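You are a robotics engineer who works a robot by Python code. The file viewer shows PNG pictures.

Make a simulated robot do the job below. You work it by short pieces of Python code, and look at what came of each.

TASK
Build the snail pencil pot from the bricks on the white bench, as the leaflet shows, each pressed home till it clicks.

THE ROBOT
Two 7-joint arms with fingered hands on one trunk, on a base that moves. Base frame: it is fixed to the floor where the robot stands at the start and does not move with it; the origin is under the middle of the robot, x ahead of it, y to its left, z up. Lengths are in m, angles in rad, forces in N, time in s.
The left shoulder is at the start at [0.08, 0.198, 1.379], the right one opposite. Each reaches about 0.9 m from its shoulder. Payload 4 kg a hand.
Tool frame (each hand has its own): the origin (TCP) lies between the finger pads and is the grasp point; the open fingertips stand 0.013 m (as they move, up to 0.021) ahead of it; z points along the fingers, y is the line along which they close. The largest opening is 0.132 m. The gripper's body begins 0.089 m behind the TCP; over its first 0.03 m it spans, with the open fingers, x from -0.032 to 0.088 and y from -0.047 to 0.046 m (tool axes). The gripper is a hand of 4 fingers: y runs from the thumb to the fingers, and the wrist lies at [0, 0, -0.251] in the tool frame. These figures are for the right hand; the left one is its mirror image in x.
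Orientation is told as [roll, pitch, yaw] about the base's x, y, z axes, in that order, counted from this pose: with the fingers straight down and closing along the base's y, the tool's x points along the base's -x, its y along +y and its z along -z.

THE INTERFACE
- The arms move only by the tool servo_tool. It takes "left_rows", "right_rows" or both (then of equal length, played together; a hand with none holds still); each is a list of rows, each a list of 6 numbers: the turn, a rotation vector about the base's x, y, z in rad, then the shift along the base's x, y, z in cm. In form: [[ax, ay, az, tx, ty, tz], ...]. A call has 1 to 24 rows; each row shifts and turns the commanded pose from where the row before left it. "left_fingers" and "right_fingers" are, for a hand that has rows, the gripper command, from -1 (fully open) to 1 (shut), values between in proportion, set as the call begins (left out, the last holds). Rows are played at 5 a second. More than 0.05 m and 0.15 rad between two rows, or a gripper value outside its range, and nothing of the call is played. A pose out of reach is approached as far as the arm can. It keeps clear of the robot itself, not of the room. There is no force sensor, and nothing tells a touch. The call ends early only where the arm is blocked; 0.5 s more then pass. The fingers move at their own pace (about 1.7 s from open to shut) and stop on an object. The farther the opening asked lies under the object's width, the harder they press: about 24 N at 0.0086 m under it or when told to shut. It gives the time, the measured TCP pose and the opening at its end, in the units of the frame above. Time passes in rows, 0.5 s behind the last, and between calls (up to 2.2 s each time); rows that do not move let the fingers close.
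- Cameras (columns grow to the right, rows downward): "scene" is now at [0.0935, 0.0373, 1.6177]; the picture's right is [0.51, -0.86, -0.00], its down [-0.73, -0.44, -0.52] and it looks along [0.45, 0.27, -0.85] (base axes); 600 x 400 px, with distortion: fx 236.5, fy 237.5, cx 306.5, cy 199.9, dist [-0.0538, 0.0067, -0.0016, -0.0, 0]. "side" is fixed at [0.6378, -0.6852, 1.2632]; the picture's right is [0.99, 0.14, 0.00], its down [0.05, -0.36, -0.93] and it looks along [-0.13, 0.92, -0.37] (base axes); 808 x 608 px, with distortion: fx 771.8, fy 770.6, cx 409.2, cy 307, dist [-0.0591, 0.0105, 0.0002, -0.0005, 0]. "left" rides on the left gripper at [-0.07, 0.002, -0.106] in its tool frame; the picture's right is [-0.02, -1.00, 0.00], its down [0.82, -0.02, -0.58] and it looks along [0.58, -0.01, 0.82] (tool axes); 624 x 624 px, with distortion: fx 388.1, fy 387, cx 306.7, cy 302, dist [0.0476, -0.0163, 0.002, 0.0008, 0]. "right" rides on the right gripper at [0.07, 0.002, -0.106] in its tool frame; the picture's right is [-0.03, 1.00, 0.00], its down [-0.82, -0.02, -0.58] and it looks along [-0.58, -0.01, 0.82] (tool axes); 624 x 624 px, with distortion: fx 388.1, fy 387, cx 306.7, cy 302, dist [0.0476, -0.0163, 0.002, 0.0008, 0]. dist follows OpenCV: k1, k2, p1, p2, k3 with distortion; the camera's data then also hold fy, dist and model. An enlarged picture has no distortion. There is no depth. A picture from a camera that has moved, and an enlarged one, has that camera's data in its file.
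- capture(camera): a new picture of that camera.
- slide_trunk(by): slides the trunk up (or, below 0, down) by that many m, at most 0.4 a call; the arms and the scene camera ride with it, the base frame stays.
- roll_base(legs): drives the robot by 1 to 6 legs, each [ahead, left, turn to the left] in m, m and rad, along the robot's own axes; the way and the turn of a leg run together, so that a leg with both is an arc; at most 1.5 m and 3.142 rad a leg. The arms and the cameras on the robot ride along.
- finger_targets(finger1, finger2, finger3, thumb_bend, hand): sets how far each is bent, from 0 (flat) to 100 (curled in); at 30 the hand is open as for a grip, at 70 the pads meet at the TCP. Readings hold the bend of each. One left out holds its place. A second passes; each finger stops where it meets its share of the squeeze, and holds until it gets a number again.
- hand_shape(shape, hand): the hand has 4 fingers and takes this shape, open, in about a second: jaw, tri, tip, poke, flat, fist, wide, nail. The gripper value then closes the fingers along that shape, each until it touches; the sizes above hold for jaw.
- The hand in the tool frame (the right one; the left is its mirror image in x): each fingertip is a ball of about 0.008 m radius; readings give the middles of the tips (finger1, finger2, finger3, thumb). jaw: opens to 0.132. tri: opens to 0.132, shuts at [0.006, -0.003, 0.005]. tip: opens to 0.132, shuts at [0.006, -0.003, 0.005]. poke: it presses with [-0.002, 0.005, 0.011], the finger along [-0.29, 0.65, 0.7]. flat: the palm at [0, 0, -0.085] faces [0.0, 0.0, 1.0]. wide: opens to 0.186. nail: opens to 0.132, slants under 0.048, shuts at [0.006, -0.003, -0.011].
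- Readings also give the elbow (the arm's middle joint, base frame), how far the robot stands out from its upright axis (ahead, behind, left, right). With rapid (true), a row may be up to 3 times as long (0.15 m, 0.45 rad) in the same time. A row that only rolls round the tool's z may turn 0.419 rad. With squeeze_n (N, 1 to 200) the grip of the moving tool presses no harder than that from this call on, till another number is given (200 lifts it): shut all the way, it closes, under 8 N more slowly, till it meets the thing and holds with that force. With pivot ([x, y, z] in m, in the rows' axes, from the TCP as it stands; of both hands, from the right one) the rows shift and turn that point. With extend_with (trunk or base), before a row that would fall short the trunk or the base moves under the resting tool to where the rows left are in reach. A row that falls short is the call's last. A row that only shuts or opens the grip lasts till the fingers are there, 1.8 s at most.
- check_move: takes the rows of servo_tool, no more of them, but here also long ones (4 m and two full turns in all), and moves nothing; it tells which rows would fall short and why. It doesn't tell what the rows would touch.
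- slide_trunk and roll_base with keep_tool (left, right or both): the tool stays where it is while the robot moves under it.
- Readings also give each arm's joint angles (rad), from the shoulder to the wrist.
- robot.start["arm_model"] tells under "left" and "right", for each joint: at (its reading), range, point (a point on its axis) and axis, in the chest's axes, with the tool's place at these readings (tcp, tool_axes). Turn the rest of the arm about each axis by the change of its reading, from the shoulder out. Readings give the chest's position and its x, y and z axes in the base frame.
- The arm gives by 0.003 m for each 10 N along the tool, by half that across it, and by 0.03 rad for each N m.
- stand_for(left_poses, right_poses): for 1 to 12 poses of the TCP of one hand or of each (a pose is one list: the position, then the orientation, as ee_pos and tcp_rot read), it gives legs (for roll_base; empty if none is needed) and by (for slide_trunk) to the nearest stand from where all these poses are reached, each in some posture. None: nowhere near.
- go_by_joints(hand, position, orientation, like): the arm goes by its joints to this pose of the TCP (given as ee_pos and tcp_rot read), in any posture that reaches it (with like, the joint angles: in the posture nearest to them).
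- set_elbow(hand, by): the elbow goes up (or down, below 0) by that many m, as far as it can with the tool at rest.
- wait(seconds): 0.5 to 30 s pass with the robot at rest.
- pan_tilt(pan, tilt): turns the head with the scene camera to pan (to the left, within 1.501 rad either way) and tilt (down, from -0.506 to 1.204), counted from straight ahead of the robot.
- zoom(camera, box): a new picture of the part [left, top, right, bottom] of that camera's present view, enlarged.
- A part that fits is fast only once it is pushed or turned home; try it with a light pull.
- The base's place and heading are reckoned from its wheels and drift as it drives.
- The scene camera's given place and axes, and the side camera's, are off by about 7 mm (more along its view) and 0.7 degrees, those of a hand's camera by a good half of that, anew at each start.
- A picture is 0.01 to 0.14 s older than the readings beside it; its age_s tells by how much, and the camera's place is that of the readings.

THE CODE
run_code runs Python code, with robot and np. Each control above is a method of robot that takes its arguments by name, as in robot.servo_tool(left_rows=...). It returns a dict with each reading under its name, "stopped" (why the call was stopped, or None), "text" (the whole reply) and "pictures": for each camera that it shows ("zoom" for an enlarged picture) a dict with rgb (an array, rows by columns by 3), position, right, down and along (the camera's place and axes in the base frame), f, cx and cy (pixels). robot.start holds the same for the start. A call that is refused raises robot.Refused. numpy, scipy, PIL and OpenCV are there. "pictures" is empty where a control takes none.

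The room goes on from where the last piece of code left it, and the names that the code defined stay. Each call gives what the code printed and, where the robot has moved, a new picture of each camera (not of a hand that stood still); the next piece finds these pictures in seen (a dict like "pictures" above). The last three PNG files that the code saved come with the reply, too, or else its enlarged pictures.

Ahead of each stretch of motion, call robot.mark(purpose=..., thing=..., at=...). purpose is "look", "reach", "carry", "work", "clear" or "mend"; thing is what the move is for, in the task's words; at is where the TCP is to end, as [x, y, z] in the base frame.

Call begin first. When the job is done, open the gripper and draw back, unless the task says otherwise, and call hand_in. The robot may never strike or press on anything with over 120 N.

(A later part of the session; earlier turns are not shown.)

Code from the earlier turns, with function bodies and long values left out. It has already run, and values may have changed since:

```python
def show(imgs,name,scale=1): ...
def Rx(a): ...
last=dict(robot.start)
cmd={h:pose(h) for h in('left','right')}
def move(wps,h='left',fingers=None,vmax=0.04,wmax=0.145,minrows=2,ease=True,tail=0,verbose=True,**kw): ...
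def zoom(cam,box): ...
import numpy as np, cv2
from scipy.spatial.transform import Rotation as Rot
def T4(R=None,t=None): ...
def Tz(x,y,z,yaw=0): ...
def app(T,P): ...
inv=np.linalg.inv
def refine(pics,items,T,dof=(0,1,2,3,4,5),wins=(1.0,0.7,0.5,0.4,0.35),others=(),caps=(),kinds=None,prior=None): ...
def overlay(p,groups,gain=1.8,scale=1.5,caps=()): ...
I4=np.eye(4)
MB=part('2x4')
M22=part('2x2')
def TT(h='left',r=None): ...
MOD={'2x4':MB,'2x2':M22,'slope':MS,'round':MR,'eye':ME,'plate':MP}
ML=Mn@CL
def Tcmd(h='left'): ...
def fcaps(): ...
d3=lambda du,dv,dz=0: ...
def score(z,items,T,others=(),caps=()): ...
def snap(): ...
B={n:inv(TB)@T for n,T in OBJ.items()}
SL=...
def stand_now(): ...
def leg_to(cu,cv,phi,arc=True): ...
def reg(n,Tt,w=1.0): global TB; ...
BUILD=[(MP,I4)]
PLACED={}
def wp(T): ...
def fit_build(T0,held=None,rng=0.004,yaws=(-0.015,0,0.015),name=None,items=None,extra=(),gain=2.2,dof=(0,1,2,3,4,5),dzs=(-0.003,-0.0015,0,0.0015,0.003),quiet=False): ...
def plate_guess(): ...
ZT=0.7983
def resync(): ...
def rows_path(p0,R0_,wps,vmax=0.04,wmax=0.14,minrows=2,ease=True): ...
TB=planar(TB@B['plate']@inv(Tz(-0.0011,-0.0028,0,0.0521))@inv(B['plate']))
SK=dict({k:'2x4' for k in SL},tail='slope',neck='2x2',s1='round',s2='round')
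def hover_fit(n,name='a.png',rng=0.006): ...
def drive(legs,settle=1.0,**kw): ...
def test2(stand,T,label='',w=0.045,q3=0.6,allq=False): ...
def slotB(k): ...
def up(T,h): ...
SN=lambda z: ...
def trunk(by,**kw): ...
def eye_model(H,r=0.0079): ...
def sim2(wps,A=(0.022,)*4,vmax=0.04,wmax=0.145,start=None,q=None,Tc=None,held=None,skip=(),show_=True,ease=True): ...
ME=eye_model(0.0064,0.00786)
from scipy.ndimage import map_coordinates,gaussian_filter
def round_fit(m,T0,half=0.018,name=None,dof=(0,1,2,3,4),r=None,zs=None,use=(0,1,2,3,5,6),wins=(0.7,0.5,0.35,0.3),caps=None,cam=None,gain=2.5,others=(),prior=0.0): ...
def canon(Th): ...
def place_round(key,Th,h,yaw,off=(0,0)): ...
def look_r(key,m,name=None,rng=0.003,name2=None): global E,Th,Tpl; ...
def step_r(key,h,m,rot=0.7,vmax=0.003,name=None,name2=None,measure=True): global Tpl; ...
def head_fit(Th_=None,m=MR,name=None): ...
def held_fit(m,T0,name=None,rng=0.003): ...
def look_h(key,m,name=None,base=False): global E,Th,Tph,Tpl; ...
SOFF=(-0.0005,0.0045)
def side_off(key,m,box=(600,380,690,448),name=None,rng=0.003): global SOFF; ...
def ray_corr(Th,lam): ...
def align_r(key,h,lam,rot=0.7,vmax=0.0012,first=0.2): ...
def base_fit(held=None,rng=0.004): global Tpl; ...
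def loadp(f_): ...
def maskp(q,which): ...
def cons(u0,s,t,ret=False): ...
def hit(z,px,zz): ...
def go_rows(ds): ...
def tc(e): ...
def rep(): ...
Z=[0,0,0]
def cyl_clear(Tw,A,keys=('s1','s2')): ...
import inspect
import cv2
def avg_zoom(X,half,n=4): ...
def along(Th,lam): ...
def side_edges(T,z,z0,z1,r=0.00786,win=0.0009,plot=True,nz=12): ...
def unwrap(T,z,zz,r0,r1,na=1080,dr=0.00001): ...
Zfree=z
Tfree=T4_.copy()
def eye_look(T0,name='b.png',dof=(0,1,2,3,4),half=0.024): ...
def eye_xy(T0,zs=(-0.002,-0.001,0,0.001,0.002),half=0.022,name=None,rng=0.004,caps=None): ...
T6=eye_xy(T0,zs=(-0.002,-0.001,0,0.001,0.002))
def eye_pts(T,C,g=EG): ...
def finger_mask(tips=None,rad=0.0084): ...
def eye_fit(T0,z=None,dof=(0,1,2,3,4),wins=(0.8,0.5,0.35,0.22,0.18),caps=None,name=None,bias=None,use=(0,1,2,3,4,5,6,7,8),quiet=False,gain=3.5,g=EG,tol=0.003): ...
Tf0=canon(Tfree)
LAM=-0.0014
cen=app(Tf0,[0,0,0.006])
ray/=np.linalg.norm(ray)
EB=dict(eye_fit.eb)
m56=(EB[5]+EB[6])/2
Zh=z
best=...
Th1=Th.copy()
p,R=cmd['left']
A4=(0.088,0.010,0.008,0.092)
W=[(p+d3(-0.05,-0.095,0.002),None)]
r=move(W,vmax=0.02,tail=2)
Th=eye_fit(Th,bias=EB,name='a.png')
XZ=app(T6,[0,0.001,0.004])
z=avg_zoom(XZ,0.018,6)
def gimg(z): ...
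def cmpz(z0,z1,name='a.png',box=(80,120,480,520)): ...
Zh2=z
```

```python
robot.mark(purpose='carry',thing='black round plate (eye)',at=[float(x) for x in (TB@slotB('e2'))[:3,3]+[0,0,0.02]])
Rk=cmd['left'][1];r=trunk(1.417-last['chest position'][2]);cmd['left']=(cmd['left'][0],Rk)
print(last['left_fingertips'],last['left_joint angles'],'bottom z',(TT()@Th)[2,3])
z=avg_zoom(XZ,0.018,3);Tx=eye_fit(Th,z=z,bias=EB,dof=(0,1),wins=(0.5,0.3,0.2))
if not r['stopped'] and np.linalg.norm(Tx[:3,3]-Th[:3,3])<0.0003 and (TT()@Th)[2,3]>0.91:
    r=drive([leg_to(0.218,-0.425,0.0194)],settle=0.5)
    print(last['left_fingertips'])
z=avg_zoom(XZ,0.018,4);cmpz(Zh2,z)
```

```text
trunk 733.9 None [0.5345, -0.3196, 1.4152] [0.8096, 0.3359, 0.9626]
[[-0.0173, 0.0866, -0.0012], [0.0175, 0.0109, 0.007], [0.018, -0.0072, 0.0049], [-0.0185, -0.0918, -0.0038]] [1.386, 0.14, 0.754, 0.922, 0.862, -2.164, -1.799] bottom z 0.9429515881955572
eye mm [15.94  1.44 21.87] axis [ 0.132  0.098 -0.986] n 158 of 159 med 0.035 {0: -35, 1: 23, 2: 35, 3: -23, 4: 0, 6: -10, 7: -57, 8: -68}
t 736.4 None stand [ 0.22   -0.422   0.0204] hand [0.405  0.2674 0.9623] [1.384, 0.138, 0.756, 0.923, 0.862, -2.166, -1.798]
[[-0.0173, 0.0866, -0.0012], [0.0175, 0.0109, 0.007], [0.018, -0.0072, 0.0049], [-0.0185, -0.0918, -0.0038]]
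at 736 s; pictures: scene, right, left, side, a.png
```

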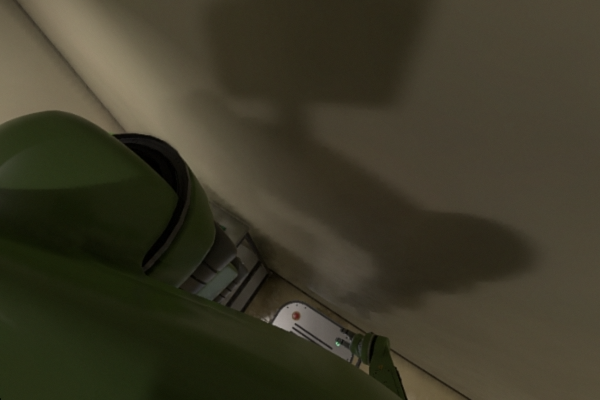

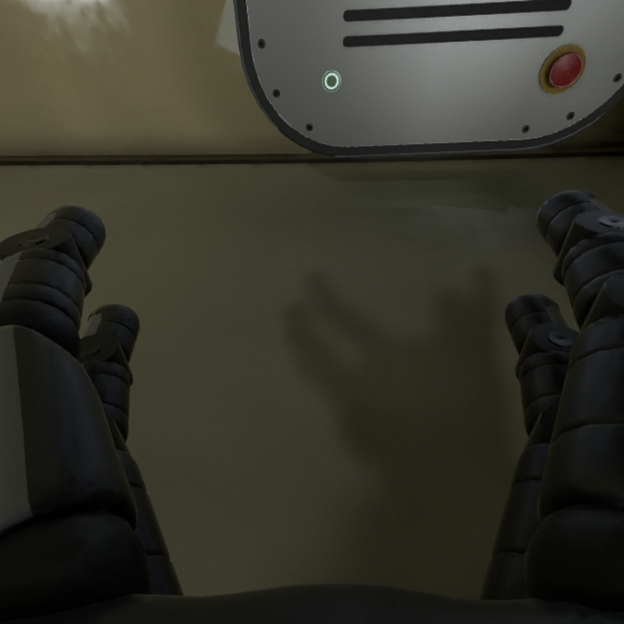

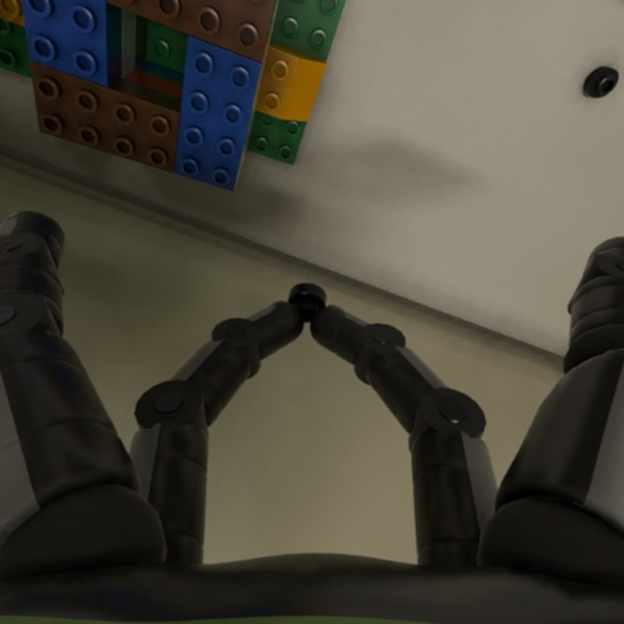

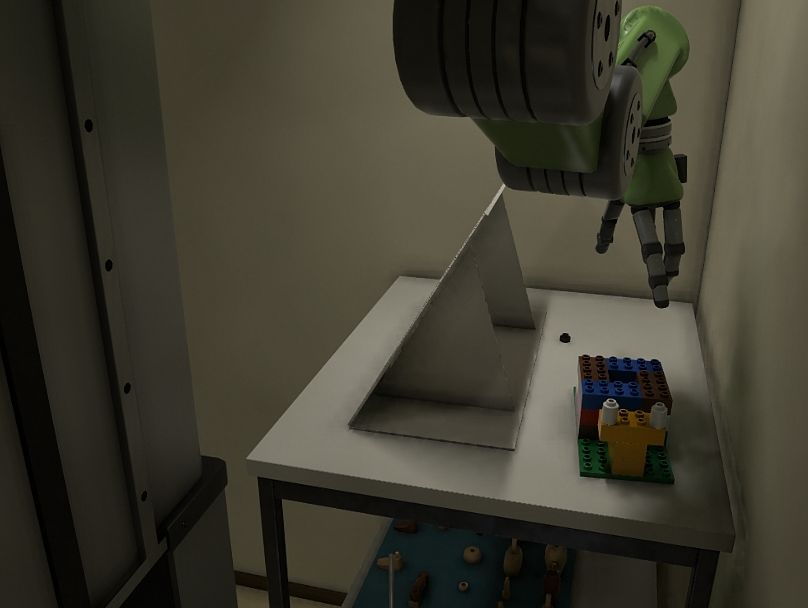

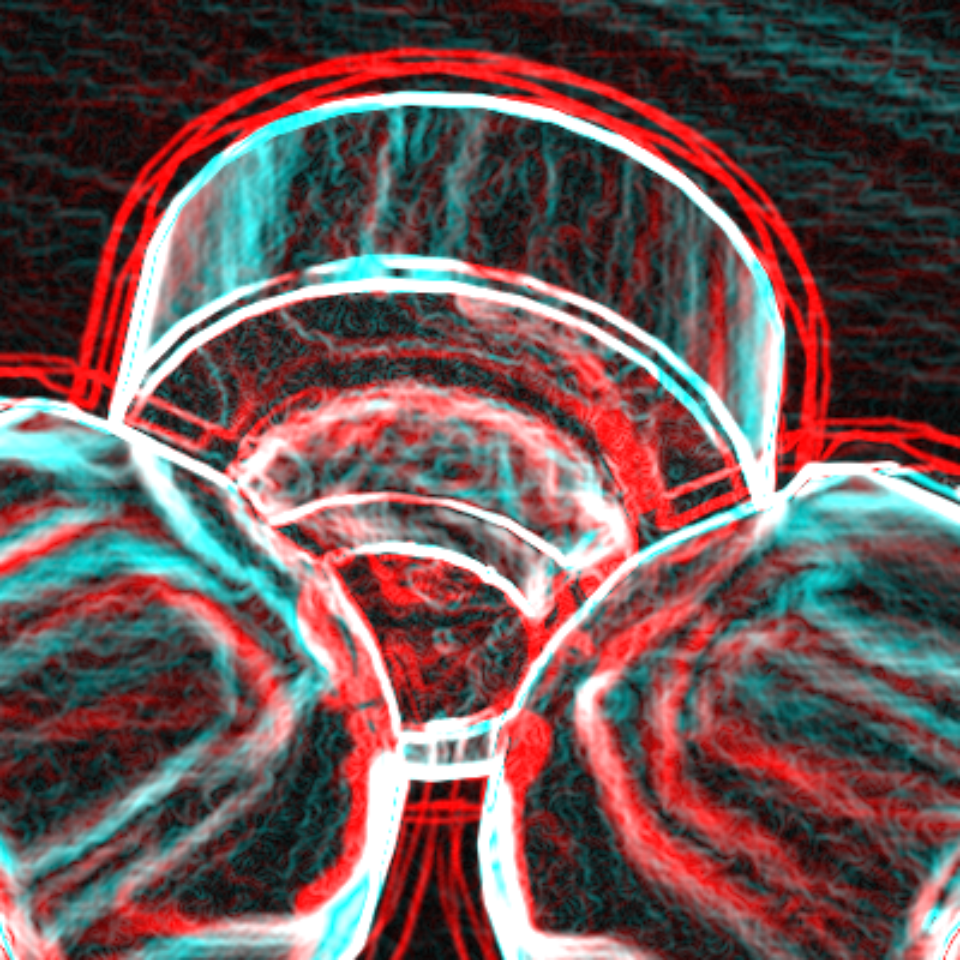

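```python
snap()
Tpl=fit_build(plate_guess(),rng=0.0075,yaws=np.arange(-0.03,0.031,0.01));reg('plate',Tpl);print(stand_now(),'plate z',(TT()@Tpl)[2,3])
Tb1=hover_fit('black1',rng=0.008,name='c.png')
T=inv(Tpl)@Tb1;C_=app(inv(Tpl),ML[:3,3]);d=T[:3,3]-C_;Pb=app(B['plate'],C_+d*(-C_[2]/d[2]));print('black1 by plate plane',Pb)
z=avg_zoom(XZ,0.018,8);Zh3=z
mask=finger_mask(rad=0.0078)
Th=eye_fit(Th,z=z,bias=EB,caps=mask,name='a.png',wins=(0.3,0.22,0.18))
s,pr=side_edges(Th,z,0.001,0.0035,r=0.00783)
for p_ in pr:print([(round(float(a),2),int(round(b))) for a,b in zip(s[33:63:2],p_.mean(1)[33:63:2])])
def side_avg(box,n=6):
    zs=[zoom('side',box) for _ in range(n)];z=dict(zs[0]);z['rgb']=np.mean([q['rgb'].astype(float) for q in zs],0);return z
zs_=side_avg((610,225,710,300));show(np.clip(255*(zs_['rgb']/255.*2.8)**0.8,0,255).astype(np.uint8),'b.png')
```

```text
build fit: moved mm [-1.39  0.67  1.65] rot [-0.0054 -0.0017  0.0003] 2.69 2 3295 3362 0.08 
re-register by plate [-1.4  0.7] 0.0003
[ 0.2193 -0.4234  0.0201] plate z 0.799946901734638
fit mm [ -51.45 -166.95  161.85] rot [-0.0322 -0.1239  0.3986] 1.229 4.52 148 152 0.046
black1 vs map mm [ 3.4  2.7 -1.9] -0.0
black1 by plate plane [0.3111 0.4066 0.7983]
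eye mm [15.66  1.47 21.21] axis [ 0.114  0.097 -0.989] n 185 of 187 med 0.03 {0: -14, 1: 18, 2: 30, 3: -39, 4: 16, 5: -25, 6: 9, 7: 101, 8: -171}
[(-0.24, 58), (-0.2, 60), (-0.16, 61), (-0.12, 63), (-0.08, 67), (-0.04, 71), (0.0, 77), (0.04, 83), (0.08, 88), (0.12, 90), (0.16, 91), (0.2, 91), (0.24, 90), (0.28, 90), (0.32, 90)]
[(-0.24, 53), (-0.2, 56), (-0.16, 58), (-0.12, 61), (-0.08, 64), (-0.04, 68), (0.0, 76), (0.04, 84), (0.08, 90), (0.12, 92), (0.16, 92), (0.2, 92), (0.24, 92), (0.28, 92), (0.32, 92)]
at 736 s; pictures: c.png, a.png, b.png
```

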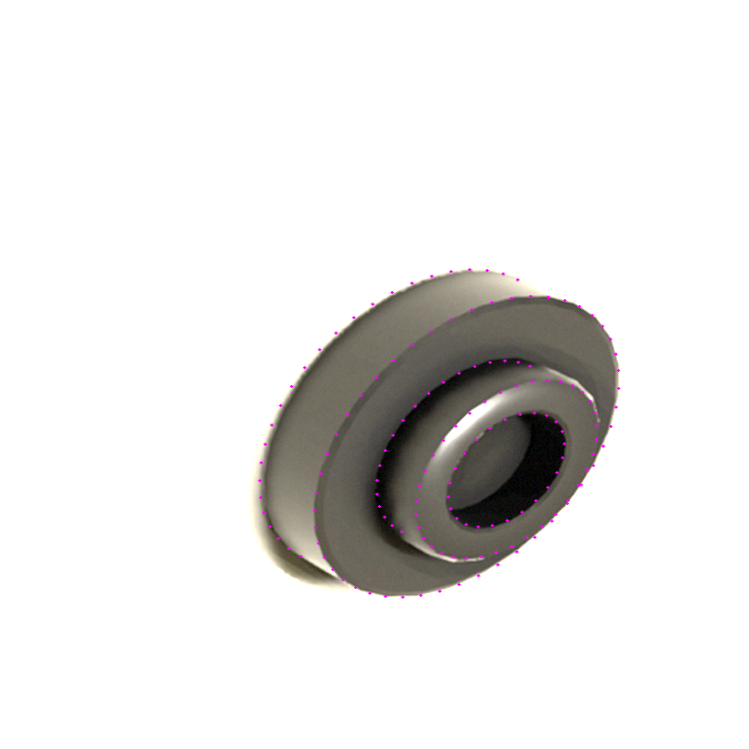

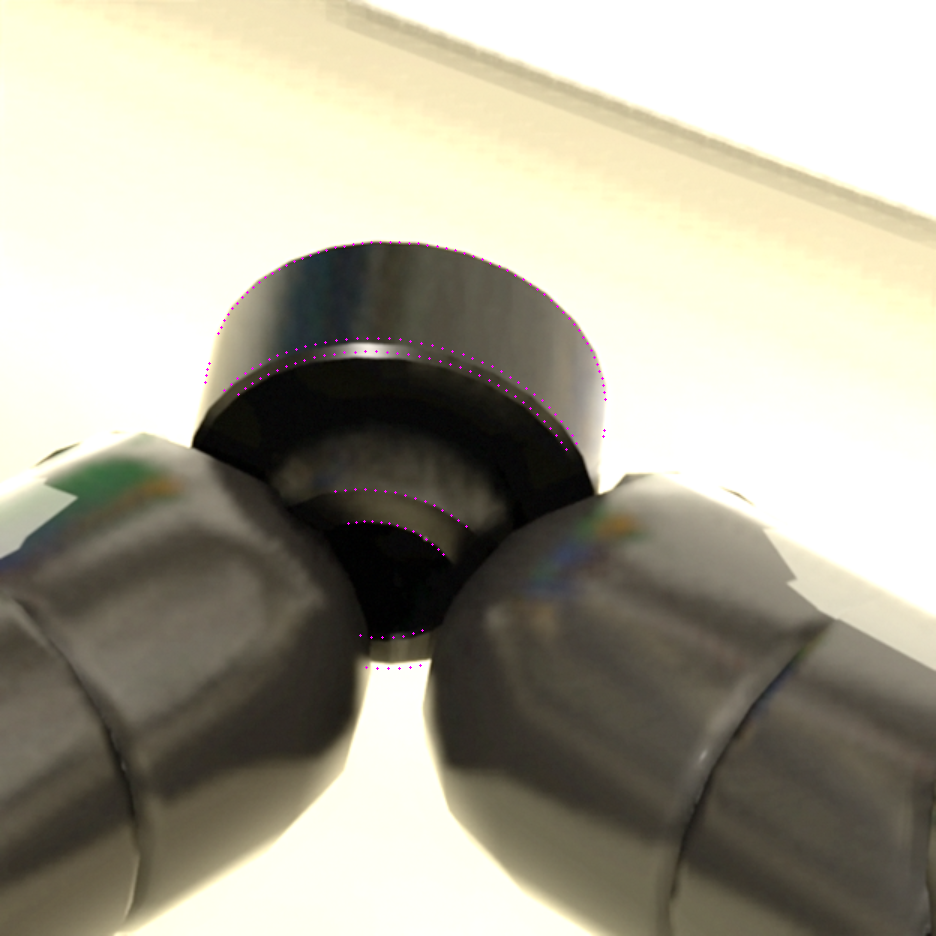

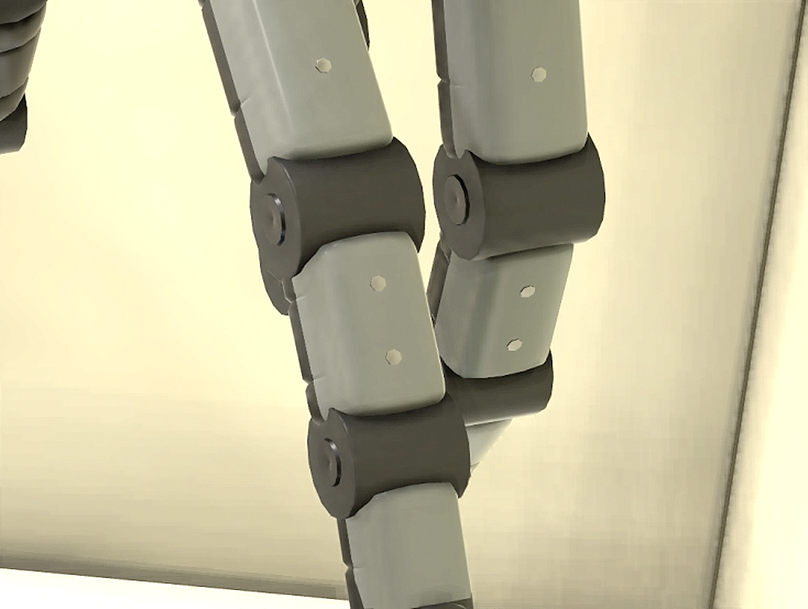

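```python
B['black1']=Tz(Pb[0],Pb[1],ZT)
Th=canon(Th);resync()
print('tips in part',np.round(app(inv(Th),np.array(last['left_fingertips']))*1000,1).tolist())
YAWP=0.85
Tp=place_round('e2',Th,0.0145,YAWP);print(np.round(inv(TB)@Tp,3))
Tm=up(Tp,0.014);Tm[:3,3]+=d3(0,0.025)
W=[wp(Tm),wp(Tp)]
sim2(W,A=A4,vmax=0.03,wmax=0.08,held=Th)
rows,_,_=rows_path(*cmd['left'],W+[wp(up(Tp,-0.018))],0.03,0.08);print(robot.check_move(left_rows=rows)['text'][:500])
Tq=place_round('e1',Th,0.0,YAWP);test2(SN(1.415),inv(TB)@Tq,'e1',w=0.04,q3=1.0)
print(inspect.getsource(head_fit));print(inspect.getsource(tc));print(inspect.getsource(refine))
```

```text
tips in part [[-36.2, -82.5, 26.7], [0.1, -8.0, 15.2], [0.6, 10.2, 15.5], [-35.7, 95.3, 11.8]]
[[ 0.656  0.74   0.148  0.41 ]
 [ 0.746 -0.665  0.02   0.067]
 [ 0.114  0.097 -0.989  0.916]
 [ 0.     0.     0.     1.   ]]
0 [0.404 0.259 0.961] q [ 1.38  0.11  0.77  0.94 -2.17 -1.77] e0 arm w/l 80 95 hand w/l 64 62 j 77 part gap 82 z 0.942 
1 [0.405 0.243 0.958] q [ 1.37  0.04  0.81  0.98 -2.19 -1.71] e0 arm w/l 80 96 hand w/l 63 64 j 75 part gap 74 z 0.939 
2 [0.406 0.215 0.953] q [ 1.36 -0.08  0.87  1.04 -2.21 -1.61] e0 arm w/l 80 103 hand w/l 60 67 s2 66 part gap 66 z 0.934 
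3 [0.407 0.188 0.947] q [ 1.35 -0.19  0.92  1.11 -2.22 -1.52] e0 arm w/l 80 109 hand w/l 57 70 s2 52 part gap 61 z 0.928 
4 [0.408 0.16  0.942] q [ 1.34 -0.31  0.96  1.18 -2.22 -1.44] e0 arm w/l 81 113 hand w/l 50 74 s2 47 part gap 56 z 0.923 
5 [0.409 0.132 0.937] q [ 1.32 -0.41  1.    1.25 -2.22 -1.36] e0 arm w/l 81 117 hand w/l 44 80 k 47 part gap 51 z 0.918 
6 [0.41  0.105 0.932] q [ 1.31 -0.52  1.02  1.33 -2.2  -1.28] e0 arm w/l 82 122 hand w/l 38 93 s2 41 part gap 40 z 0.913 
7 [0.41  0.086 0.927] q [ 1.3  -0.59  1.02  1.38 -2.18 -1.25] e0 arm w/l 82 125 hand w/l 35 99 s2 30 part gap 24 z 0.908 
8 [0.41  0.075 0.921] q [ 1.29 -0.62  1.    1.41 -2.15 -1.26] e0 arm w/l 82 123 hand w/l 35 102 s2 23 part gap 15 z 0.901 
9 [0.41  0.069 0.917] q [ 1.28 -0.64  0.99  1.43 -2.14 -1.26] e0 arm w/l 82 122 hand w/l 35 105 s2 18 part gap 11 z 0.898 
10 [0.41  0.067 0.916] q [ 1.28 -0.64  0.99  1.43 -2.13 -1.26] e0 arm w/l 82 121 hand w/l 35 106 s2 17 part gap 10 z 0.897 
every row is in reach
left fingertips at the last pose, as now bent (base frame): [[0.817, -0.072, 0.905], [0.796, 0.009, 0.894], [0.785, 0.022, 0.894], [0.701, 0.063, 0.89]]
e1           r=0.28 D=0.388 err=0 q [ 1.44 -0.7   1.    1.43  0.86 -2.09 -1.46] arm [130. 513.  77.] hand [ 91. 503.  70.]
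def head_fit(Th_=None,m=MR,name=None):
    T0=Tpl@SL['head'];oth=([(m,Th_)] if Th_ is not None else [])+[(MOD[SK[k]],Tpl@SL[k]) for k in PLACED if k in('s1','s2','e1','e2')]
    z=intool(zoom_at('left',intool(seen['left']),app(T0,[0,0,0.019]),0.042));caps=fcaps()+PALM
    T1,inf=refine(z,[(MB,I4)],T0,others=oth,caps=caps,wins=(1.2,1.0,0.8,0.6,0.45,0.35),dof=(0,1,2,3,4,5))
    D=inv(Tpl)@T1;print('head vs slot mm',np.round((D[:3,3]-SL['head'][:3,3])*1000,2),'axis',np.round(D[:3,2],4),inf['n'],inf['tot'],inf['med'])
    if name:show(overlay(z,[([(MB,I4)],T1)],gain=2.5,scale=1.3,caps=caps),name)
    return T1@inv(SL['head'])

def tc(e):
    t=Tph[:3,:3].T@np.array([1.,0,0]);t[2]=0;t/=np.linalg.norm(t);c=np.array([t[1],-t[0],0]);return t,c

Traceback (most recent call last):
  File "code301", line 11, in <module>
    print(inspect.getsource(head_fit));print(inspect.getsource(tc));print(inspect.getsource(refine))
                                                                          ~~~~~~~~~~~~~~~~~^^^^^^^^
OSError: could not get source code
at 736 s; pictures: scene, side
```

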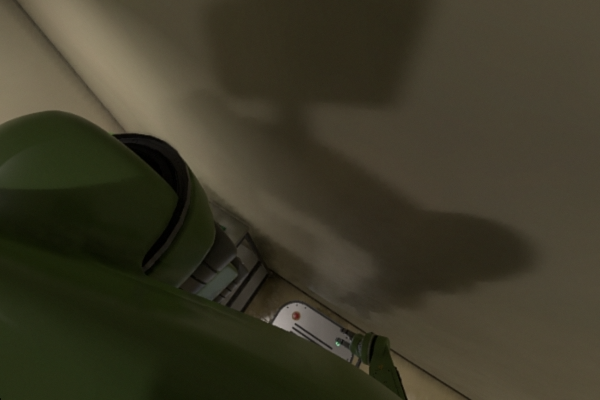

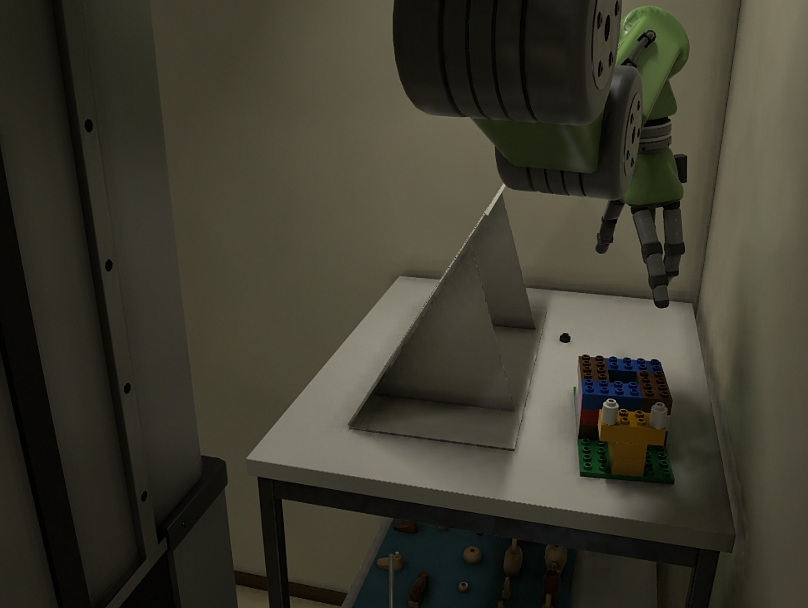

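```python
robot.mark(purpose='carry',thing='black round plate (eye)',at=[float(x) for x in place_round('e2',Th,0.0,YAWP)[:3,3]])
r=move(W,vmax=0.03,wmax=0.08,tail=3);print(r['left_fingertips'])
snap();z=avg_zoom(XZ,0.018,3);cmpz(Zh3,z,name='c.png')
base_fit(held=(ME,Th))
Tph=head_fit(Th,ME,name='a.png');Eh=inv(Tph)@Th;print('eye vs slot mm',np.round((Eh[:3,3]-SL['e2'][:3,3])*1000,2),'axis',np.round(Eh[:3,2],3))
zs_=side_avg((610,360,710,435));show(np.clip(255*(zs_['rgb']/255.*3.2)**0.8,0,255).astype(np.uint8),'b.png')
```

```text
t 739.3 rows 14 pos [0.7755 0.0051 0.9145] err mm [ 1.5 -0.8 -1.2] rot err [-0.0028  0.     -0.0006] open 0.164 q [1.283, -0.661, 1.014, 1.415, 0.864, -2.114, -1.279]
[[-0.0173, 0.0866, -0.0012], [0.0175, 0.0109, 0.007], [0.018, -0.0072, 0.0049], [-0.0185, -0.0918, -0.0038]]
build fit: moved mm [-0.37  2.08 -0.31] rot [-0.0039 -0.0071 -0.0015] 2.14 4 3650 3830 0.095   <<< POOR
plate at [0.3937 0.1634] -1.4658 z 0.798
head vs slot mm [-0.1  -0.05  0.01] axis [ 0.0064 -0.0015  1.    ] 485 500 0.053
eye vs slot mm [ 1.58 -0.66 13.01] axis [-0.002 -0.002  1.   ]
at 739 s; pictures: scene, left, side, c.png, a.png, b.png
```

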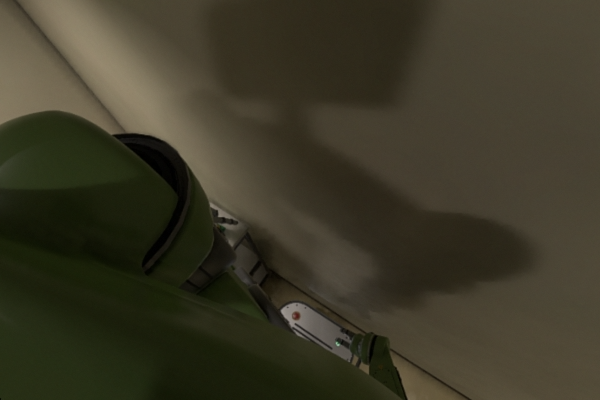

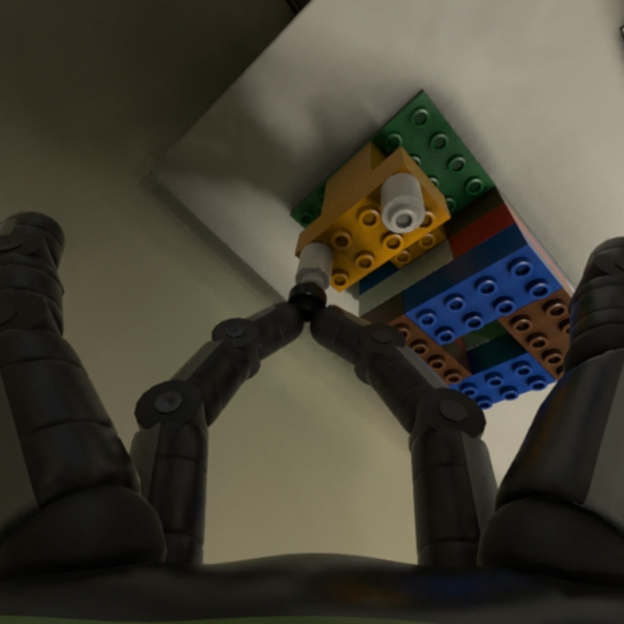

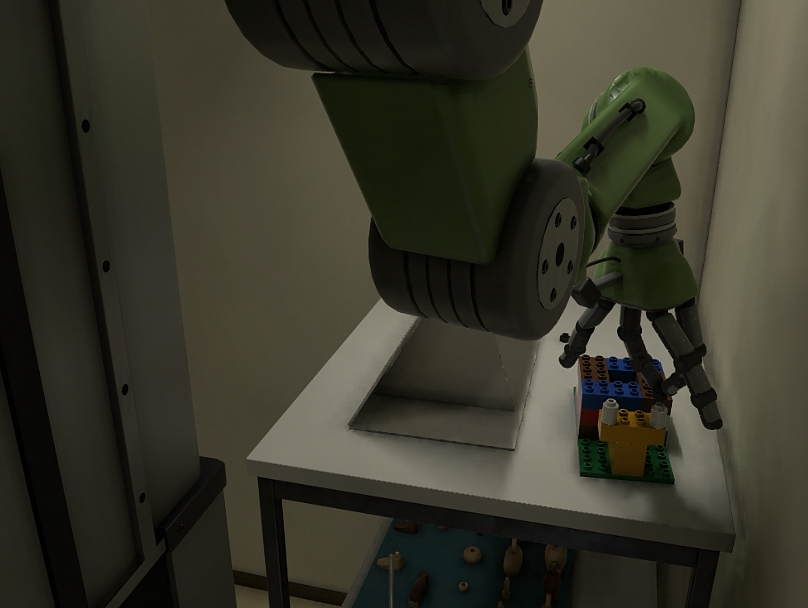

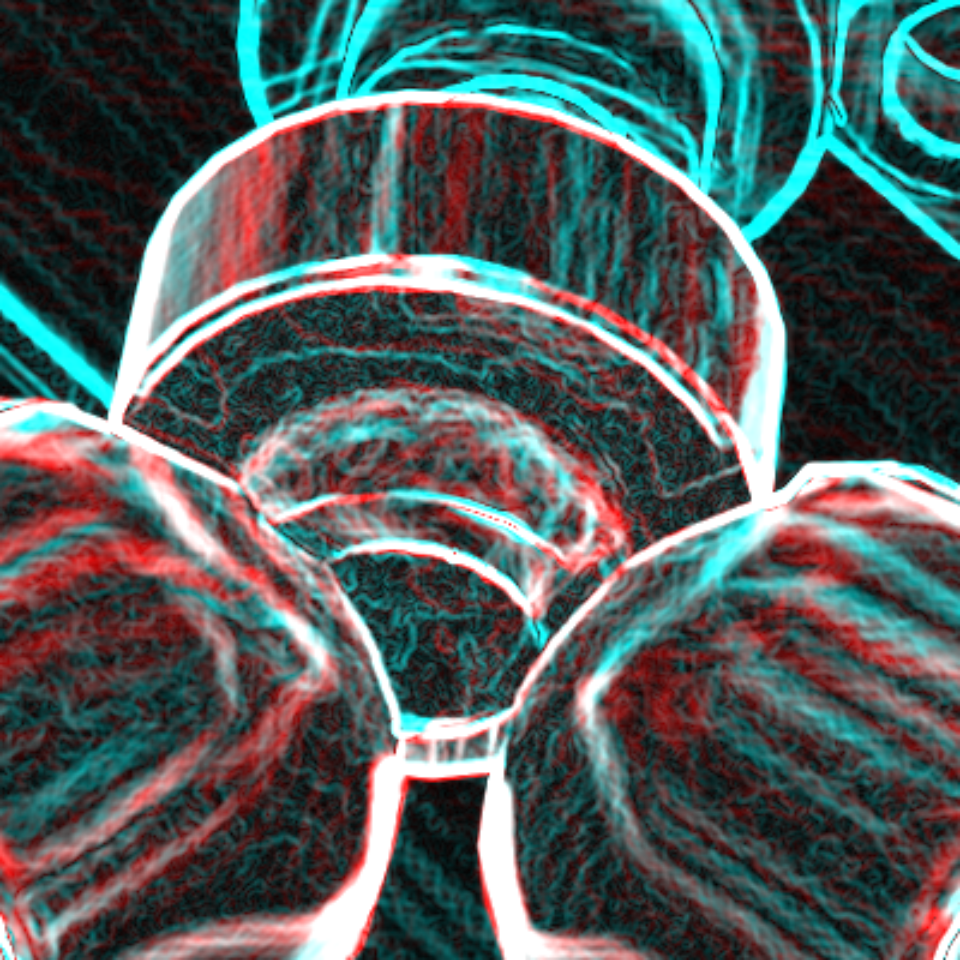

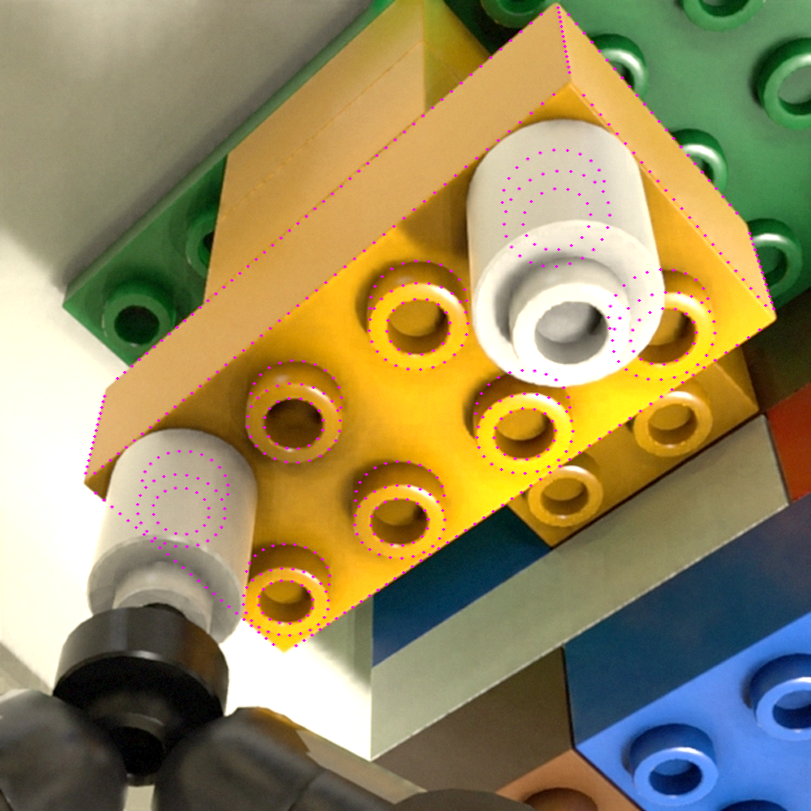

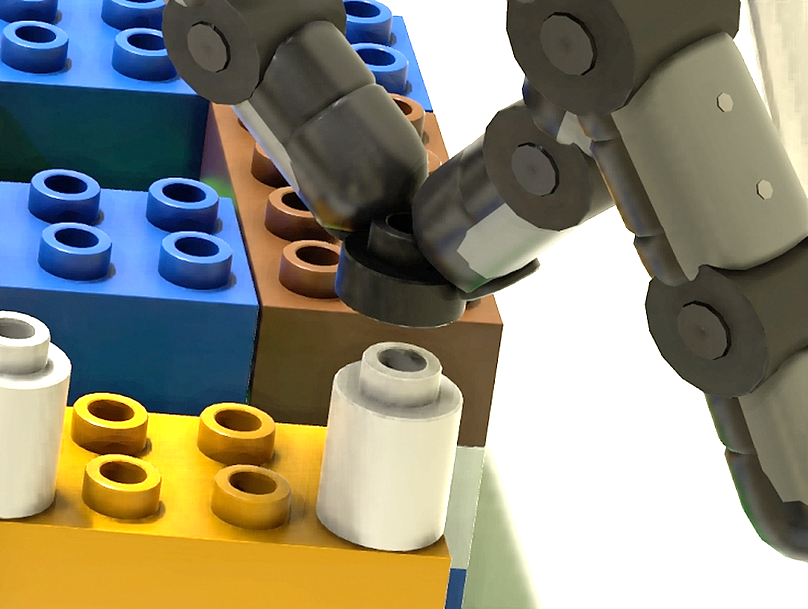

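```python
def side_pose(z,key,rng=0.003,step=0.0005):
    global SOFF
    Tw=TT()@Tph;C=np.array(z['position'])
    items=[(MB,SL['head']),(M22,SL['neck'])]+[(MOD[SK[k]],SL[k]) for k in PLACED if k in('s1','s2','e1','e2')]
    d=app(Tw,SL[key][:3,3])-C;d/=np.linalg.norm(d);a=np.cross(d,[0,0,1]);a/=np.linalg.norm(a);b=np.cross(a,d)
    for rg,st in((rng,max(step,rng/8)),(max(step,rng/8)*1.5,0.0003)):
        best=None
        for s in np.arange(-rg,rg+1e-5,st)+SOFF[0]:
            for t in np.arange(-rg,rg+1e-5,st)+SOFF[1]:
                T=T4(np.eye(3),s*a+t*b)@Tw;v=score(z,items,T,(),())
                if best is None or v>best[0]:best=(v,s,t,T)
        SOFF=best[1:3]
    Wh=best[3]@inv(Tph);caps=[(app(Wh,c),r) for c,r in fcaps()]+[(app(Wh@Th,[0,0,0.004]),0.0095)]
    T1,inf=refine(z,items,best[3],caps=caps,wins=(0.7,0.6,0.5,0.35,0.3),dof=(0,1,2,3,4,5))
    print('side: shift',np.round(np.array(SOFF)*1000,1),round(best[0],2),inf['n'],inf['tot'],inf['med'],'rot vs FK',np.round(Rot.from_matrix(T1[:3,:3]@Tw[:3,:3].T).as_rotvec(),4))
    return T1,items,caps
print(SOFF)
zs_=side_avg((590,375,700,458),8)
T1,items,caps=side_pose(zs_,'e2',rng=0.012,step=0.0012)
Tr=T1@inv(Tph)@Th
show(overlay(zs_,[(items,T1),([(ME,I4)],Tr)],gain=3.0,scale=1.6,caps=[]),'a.png')
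```

```text
(np.float64(-0.0004999999999999996), np.float64(0.002999999999999999))
side: shift [1.4 5.2] 1.0 689 762 0.061 rot vs FK [0.0034 0.0057 0.0077]
at 739 s; pictures: a.png
```

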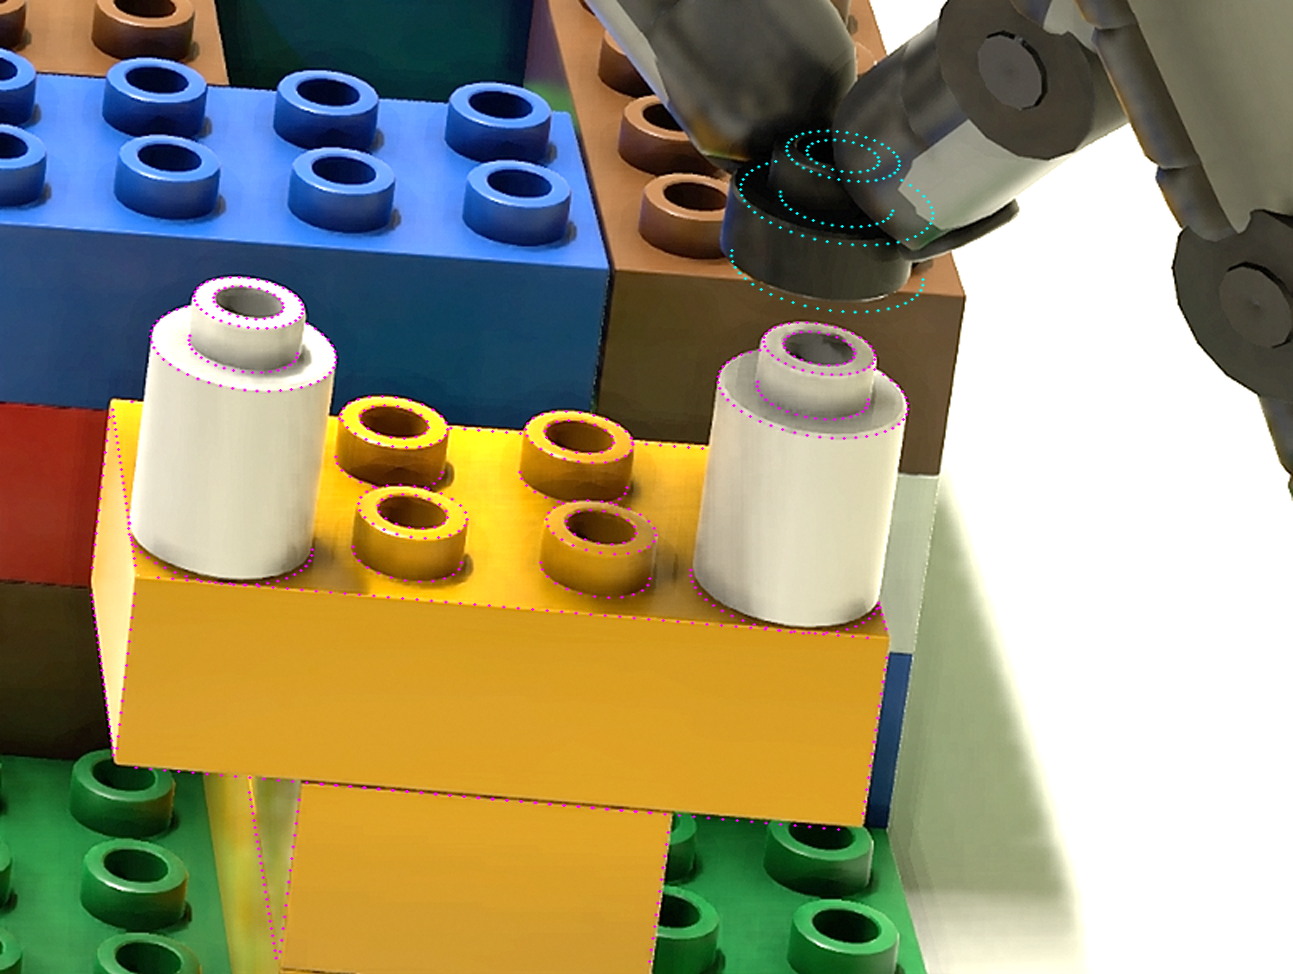

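```python
def side_eye(key,z=None,name=None,rng=0.002,tilt=False,lam0=0.0,box=(590,375,700,458)):
    z=z or side_avg(box,8);T1,items,caps=side_pose(z,key,rng=rng);C=np.array(z['position']);Wh=T1@inv(Tph)
    Tr=Wh@Th;cen=app(Th,[0,0,0.003]);rayt=cen-ML[:3,3];rayt/=np.linalg.norm(rayt)
    def face(T):
        c=app(inv(T),C);return T@Tz(0,0,0,np.arctan2(c[1],c[0]))
    d=Tr[:3,3]-C;d/=np.linalg.norm(d);a=np.cross(d,[0,0,1]);a/=np.linalg.norm(a);b=np.cross(a,d)
    T0=face(Tr);T0[:3,3]+=lam0*(Wh[:3,:3]@rayt)
    fm=[(app(Wh,c),r) for c,r in finger_mask(rad=0.0085)]
    global canon
    cn=canon;canon=lambda T:T
    try:
        T2=eye_fit(T0,z=z,dof=(1,2),caps=fm,use=(0,1,5,6),wins=(0.9,0.6,0.4,0.3),quiet=True,tol=0.0,name=name)
        if tilt:
            T3=eye_fit(T2,z=z,dof=(1,2,3),caps=fm,use=(0,1,5,6),wins=(0.4,0.3),quiet=True,tol=0.0);print('eye axis by side',np.round(T1[:3,:3].T@T3[:3,2],3))
        nE,mE,ebE=eye_fit.n,eye_fit.med,eye_fit.eb
        # the stalk's own top, with the same edge model
        Ts=face(T1@SL[key]@Tz(0,0,-0.0064));fm2=fm+[(app(T2,[0,0,h]),0.0083) for h in(0.005,0.006)]
        Ts2=eye_fit(Ts,z=z,dof=(1,),caps=fm2,use=(5,6),wins=(0.5,0.35,0.3),quiet=True,tol=0.0)
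    finally:canon=cn
    ds=(Ts2[:3,3]-Ts[:3,3])@a
    dd=T2[:3,3]-Tr[:3,3];m_=np.array([dd@a-ds,dd@b]);rw=Wh[:3,:3]@rayt;M=np.array([rw@a,rw@b]);lam=m_@M/(M@M)
    e=(inv(Tph)@Th)[:3,3]-SL[key][:3,3];rp=Tph[:3,:3].T@rayt;t,c=tc(None);e1=e+lam*rp;eu=e+m_[0]/M[0]*rp
    print('side eye n',nE,'med %.3f'%mE,{k:int(v*1000) for k,v in ebE.items()},'stalk off %.2f'%(ds*1000),'seen off (right,up)',np.round(m_*1000,2),'per mm',np.round(M,2),'lam by right %.2f by up %.2f both %.2f'%(m_[0]/M[0]*1000,m_[1]/M[1]*1000,lam*1000))
    print('=> offset XYh',np.round(e1*1000,2),'t %.2f c %.2f'%(e1@t*1000,e1@c*1000),'| by right only',np.round(eu*1000,2))
    return e1,lam
e1_,lam=side_eye('e2',zs_,name='a.png',tilt=True,lam0=-0.0017)
# the stalk in the hand camera
def stalk_hand(key,name=None):
    T0=canon(Tph@SL[key]@Tz(0,0,-0.0064));z=avg_zoom(app(T0,[0,0,0.003]),0.02,3)
    caps=finger_mask()+[(app(Th,[0,0,h]),0.0084) for h in(0.004,0.005)]+[(app(Th,[0.0025*np.cos(a),0.0025*np.sin(a),0.003]),0.006) for a in np.arange(0,6.3,0.5)]
    T1=eye_fit(T0,z=z,dof=(0,1),caps=caps,use=(1,2,5,6),wins=(0.5,0.35,0.25),name=name,gain=1.6,tol=0.0,bias=EB);d=Tph[:3,:3].T@(T1[:3,3]-T0[:3,3]);t,c=tc(None);print('stalk top vs head fit: t %.2f c %.2f'%(d@t*1000,d@c*1000));return d
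stalk_hand('e2','b.png')
```

```text
side: shift [1.6 5.4] 0.89 692 764 0.061 rot vs FK [0.0033 0.0057 0.0077]
eye axis by side [0.   0.01 1.  ]
side eye n 97 med 0.041 {0: 16, 1: -34, 5: -56} stalk off -0.02 seen off (right,up) [-0.9   0.62] per mm [ 0.44 -0.44] lam by right -2.04 by up -1.40 both -1.72
=> offset XYh [ 2.26 -1.59 14.29] t -2.70 c 0.58 | by right only [ 2.39 -1.76 14.53]
eye mm [15.05 -1.09 40.51] axis [ 0.114  0.1   -0.988] n 127 of 128 med 0.031 {1: -4, 2: 9, 5: -4, 6: -119}
stalk top vs head fit: t 0.06 c 0.11
at 739 s; pictures: a.png, b.png
```

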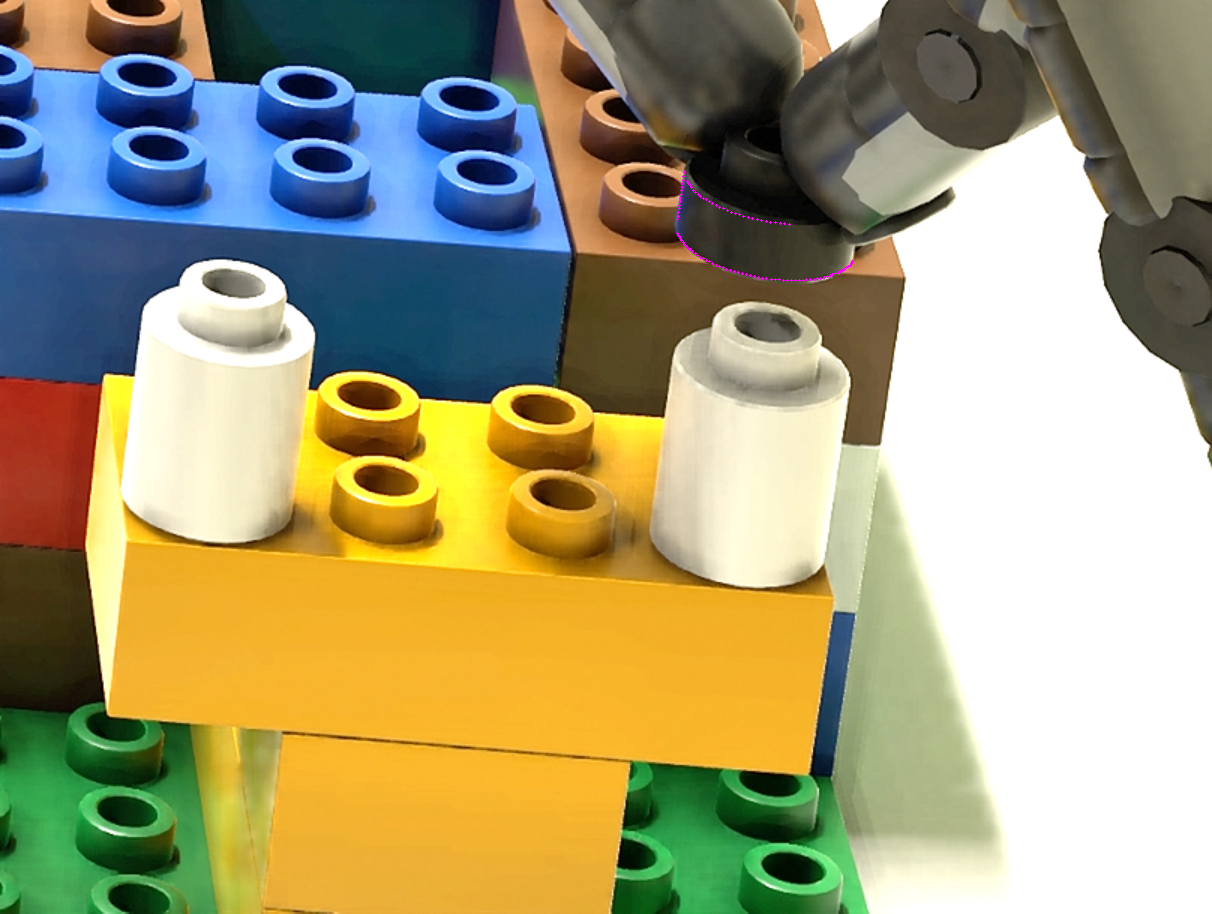

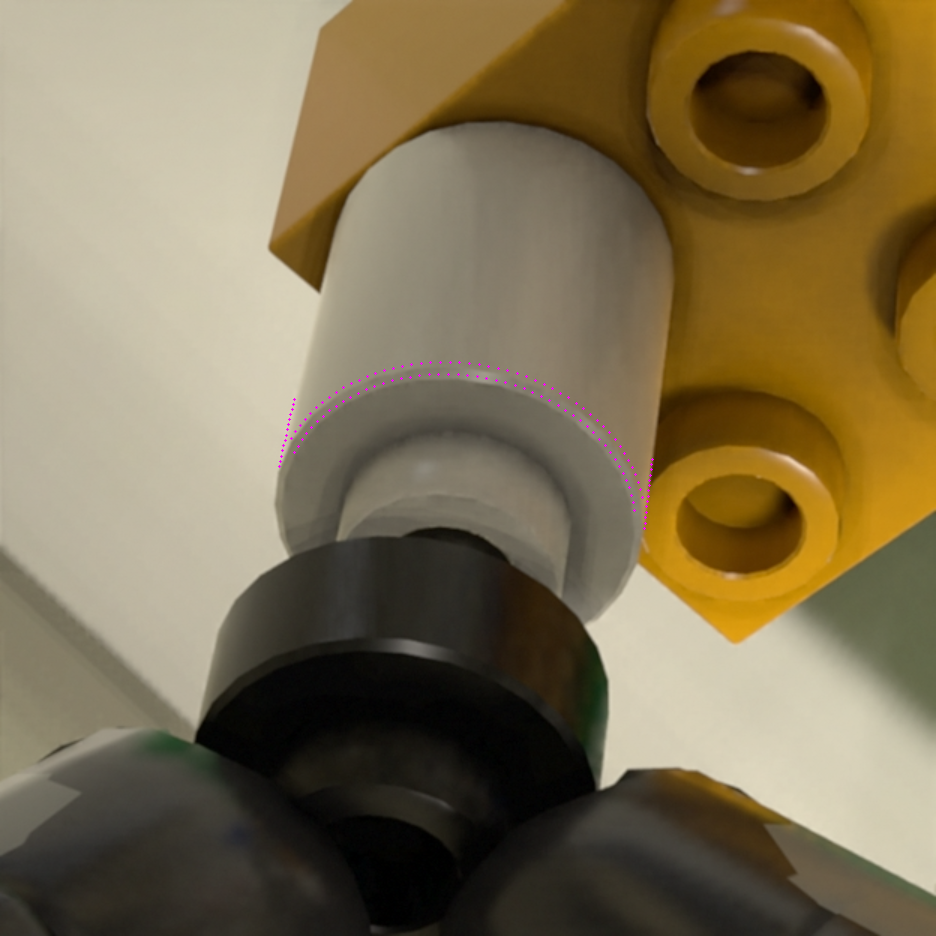

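```python
def eye_check(key,name='a.png',lam0=-0.0017,hand=None):
    global Tph,Th,Tpl
    snap();Th0=Th
    z=avg_zoom(XZ,0.018,3);Tx=eye_fit(Th,z=z,bias=EB,dof=(0,1),use=(0,1,2),caps=finger_mask(rad=0.0078),wins=(0.8,0.5,0.3,0.2),quiet=True);mv=(Tx[:3,3]-Th[:3,3])
    print('eye moved in hand mm',np.round(mv*1000,2),last['left_fingertips'][1:3])
    if np.linalg.norm(mv)>0.00008:Th=eye_fit(Tx,z=z,bias=EB,dof=(0,1,3,4),caps=finger_mask(rad=0.0078),wins=(0.5,0.3,0.2))
    Tpl=fit_build(plate_guess(),held=(ME,Th),rng=0.003,quiet=True,yaws=(0,),dzs=(-0.0015,0,0.0015),items=[it for it in BUILD if not any(it[1] is SL[k] for k in('head','neck','s1','s2','e1','e2'))],extra=[(MOD[SK[k]],plate_guess()@SL[k]) for k in('head','neck','s1','s2')])
    Tph=head_fit(Th,ME);Eh=inv(Tph)@Th;print('hand-only mm',np.round((Eh[:3,3]-SL[key][:3,3])*1000,2),'axis',np.round(Eh[:3,2],3))
    if hand:
        z=avg_zoom(app(Th,[0,0,-0.001]),0.022,3);show(cv2.resize(np.clip(255*(z['rgb']/255.*2.2)**0.8,0,255).astype(np.uint8),None,fx=1.4,fy=1.4),hand)
    return side_eye(key,name=name,lam0=lam0)
D=np.array([-2.33,1.68,-8.8])/1000
go_rows([list(D*[0.5,0.5,0.15]),list(D*[0.5,0.5,0.25]),list(D*[0,0,0.25]),list(D*[0,0,0.2]),list(D*[0,0,0.15]),Z,Z,Z])
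e1_,lam=eye_check('e2',hand='b.png')
```

```text
t 741.0 err mm [ 0.4 -0.6 -1.2]
eye moved in hand mm [-0.09  0.03 -0.01] [[0.0175, 0.0109, 0.007], [0.018, -0.0072, 0.0049]]
eye mm [15.6   1.49 21.2 ] axis [ 0.111  0.096 -0.989] n 186 of 189 med 0.034 {0: -13, 1: 3, 2: 29, 3: -24, 4: 14, 5: 34, 6: 1, 7: 115, 8: -189}
head vs slot mm [-0.12 -0.05 -0.01] axis [ 0.0055 -0.0011  1.    ] 472 497 0.054
hand-only mm [-1.37  1.27  4.44] axis [-0.001 -0.006  1.   ]
side: shift [2.9 5.7] 0.86 658 703 0.073 rot vs FK [0.001  0.0041 0.0094]
side eye n 92 med 0.060 {0: 38, 1: -82, 5: 2} stalk off -0.04 seen off (right,up) [-0.71  0.55] per mm [ 0.44 -0.44] lam by right -1.61 by up -1.26 both -1.44
=> offset XYh [-0.8  0.5  5.5] t 0.91 c -0.25 | by right only [-0.73  0.4   5.63]
at 741 s; pictures: scene, left, side, b.png, a.png
```

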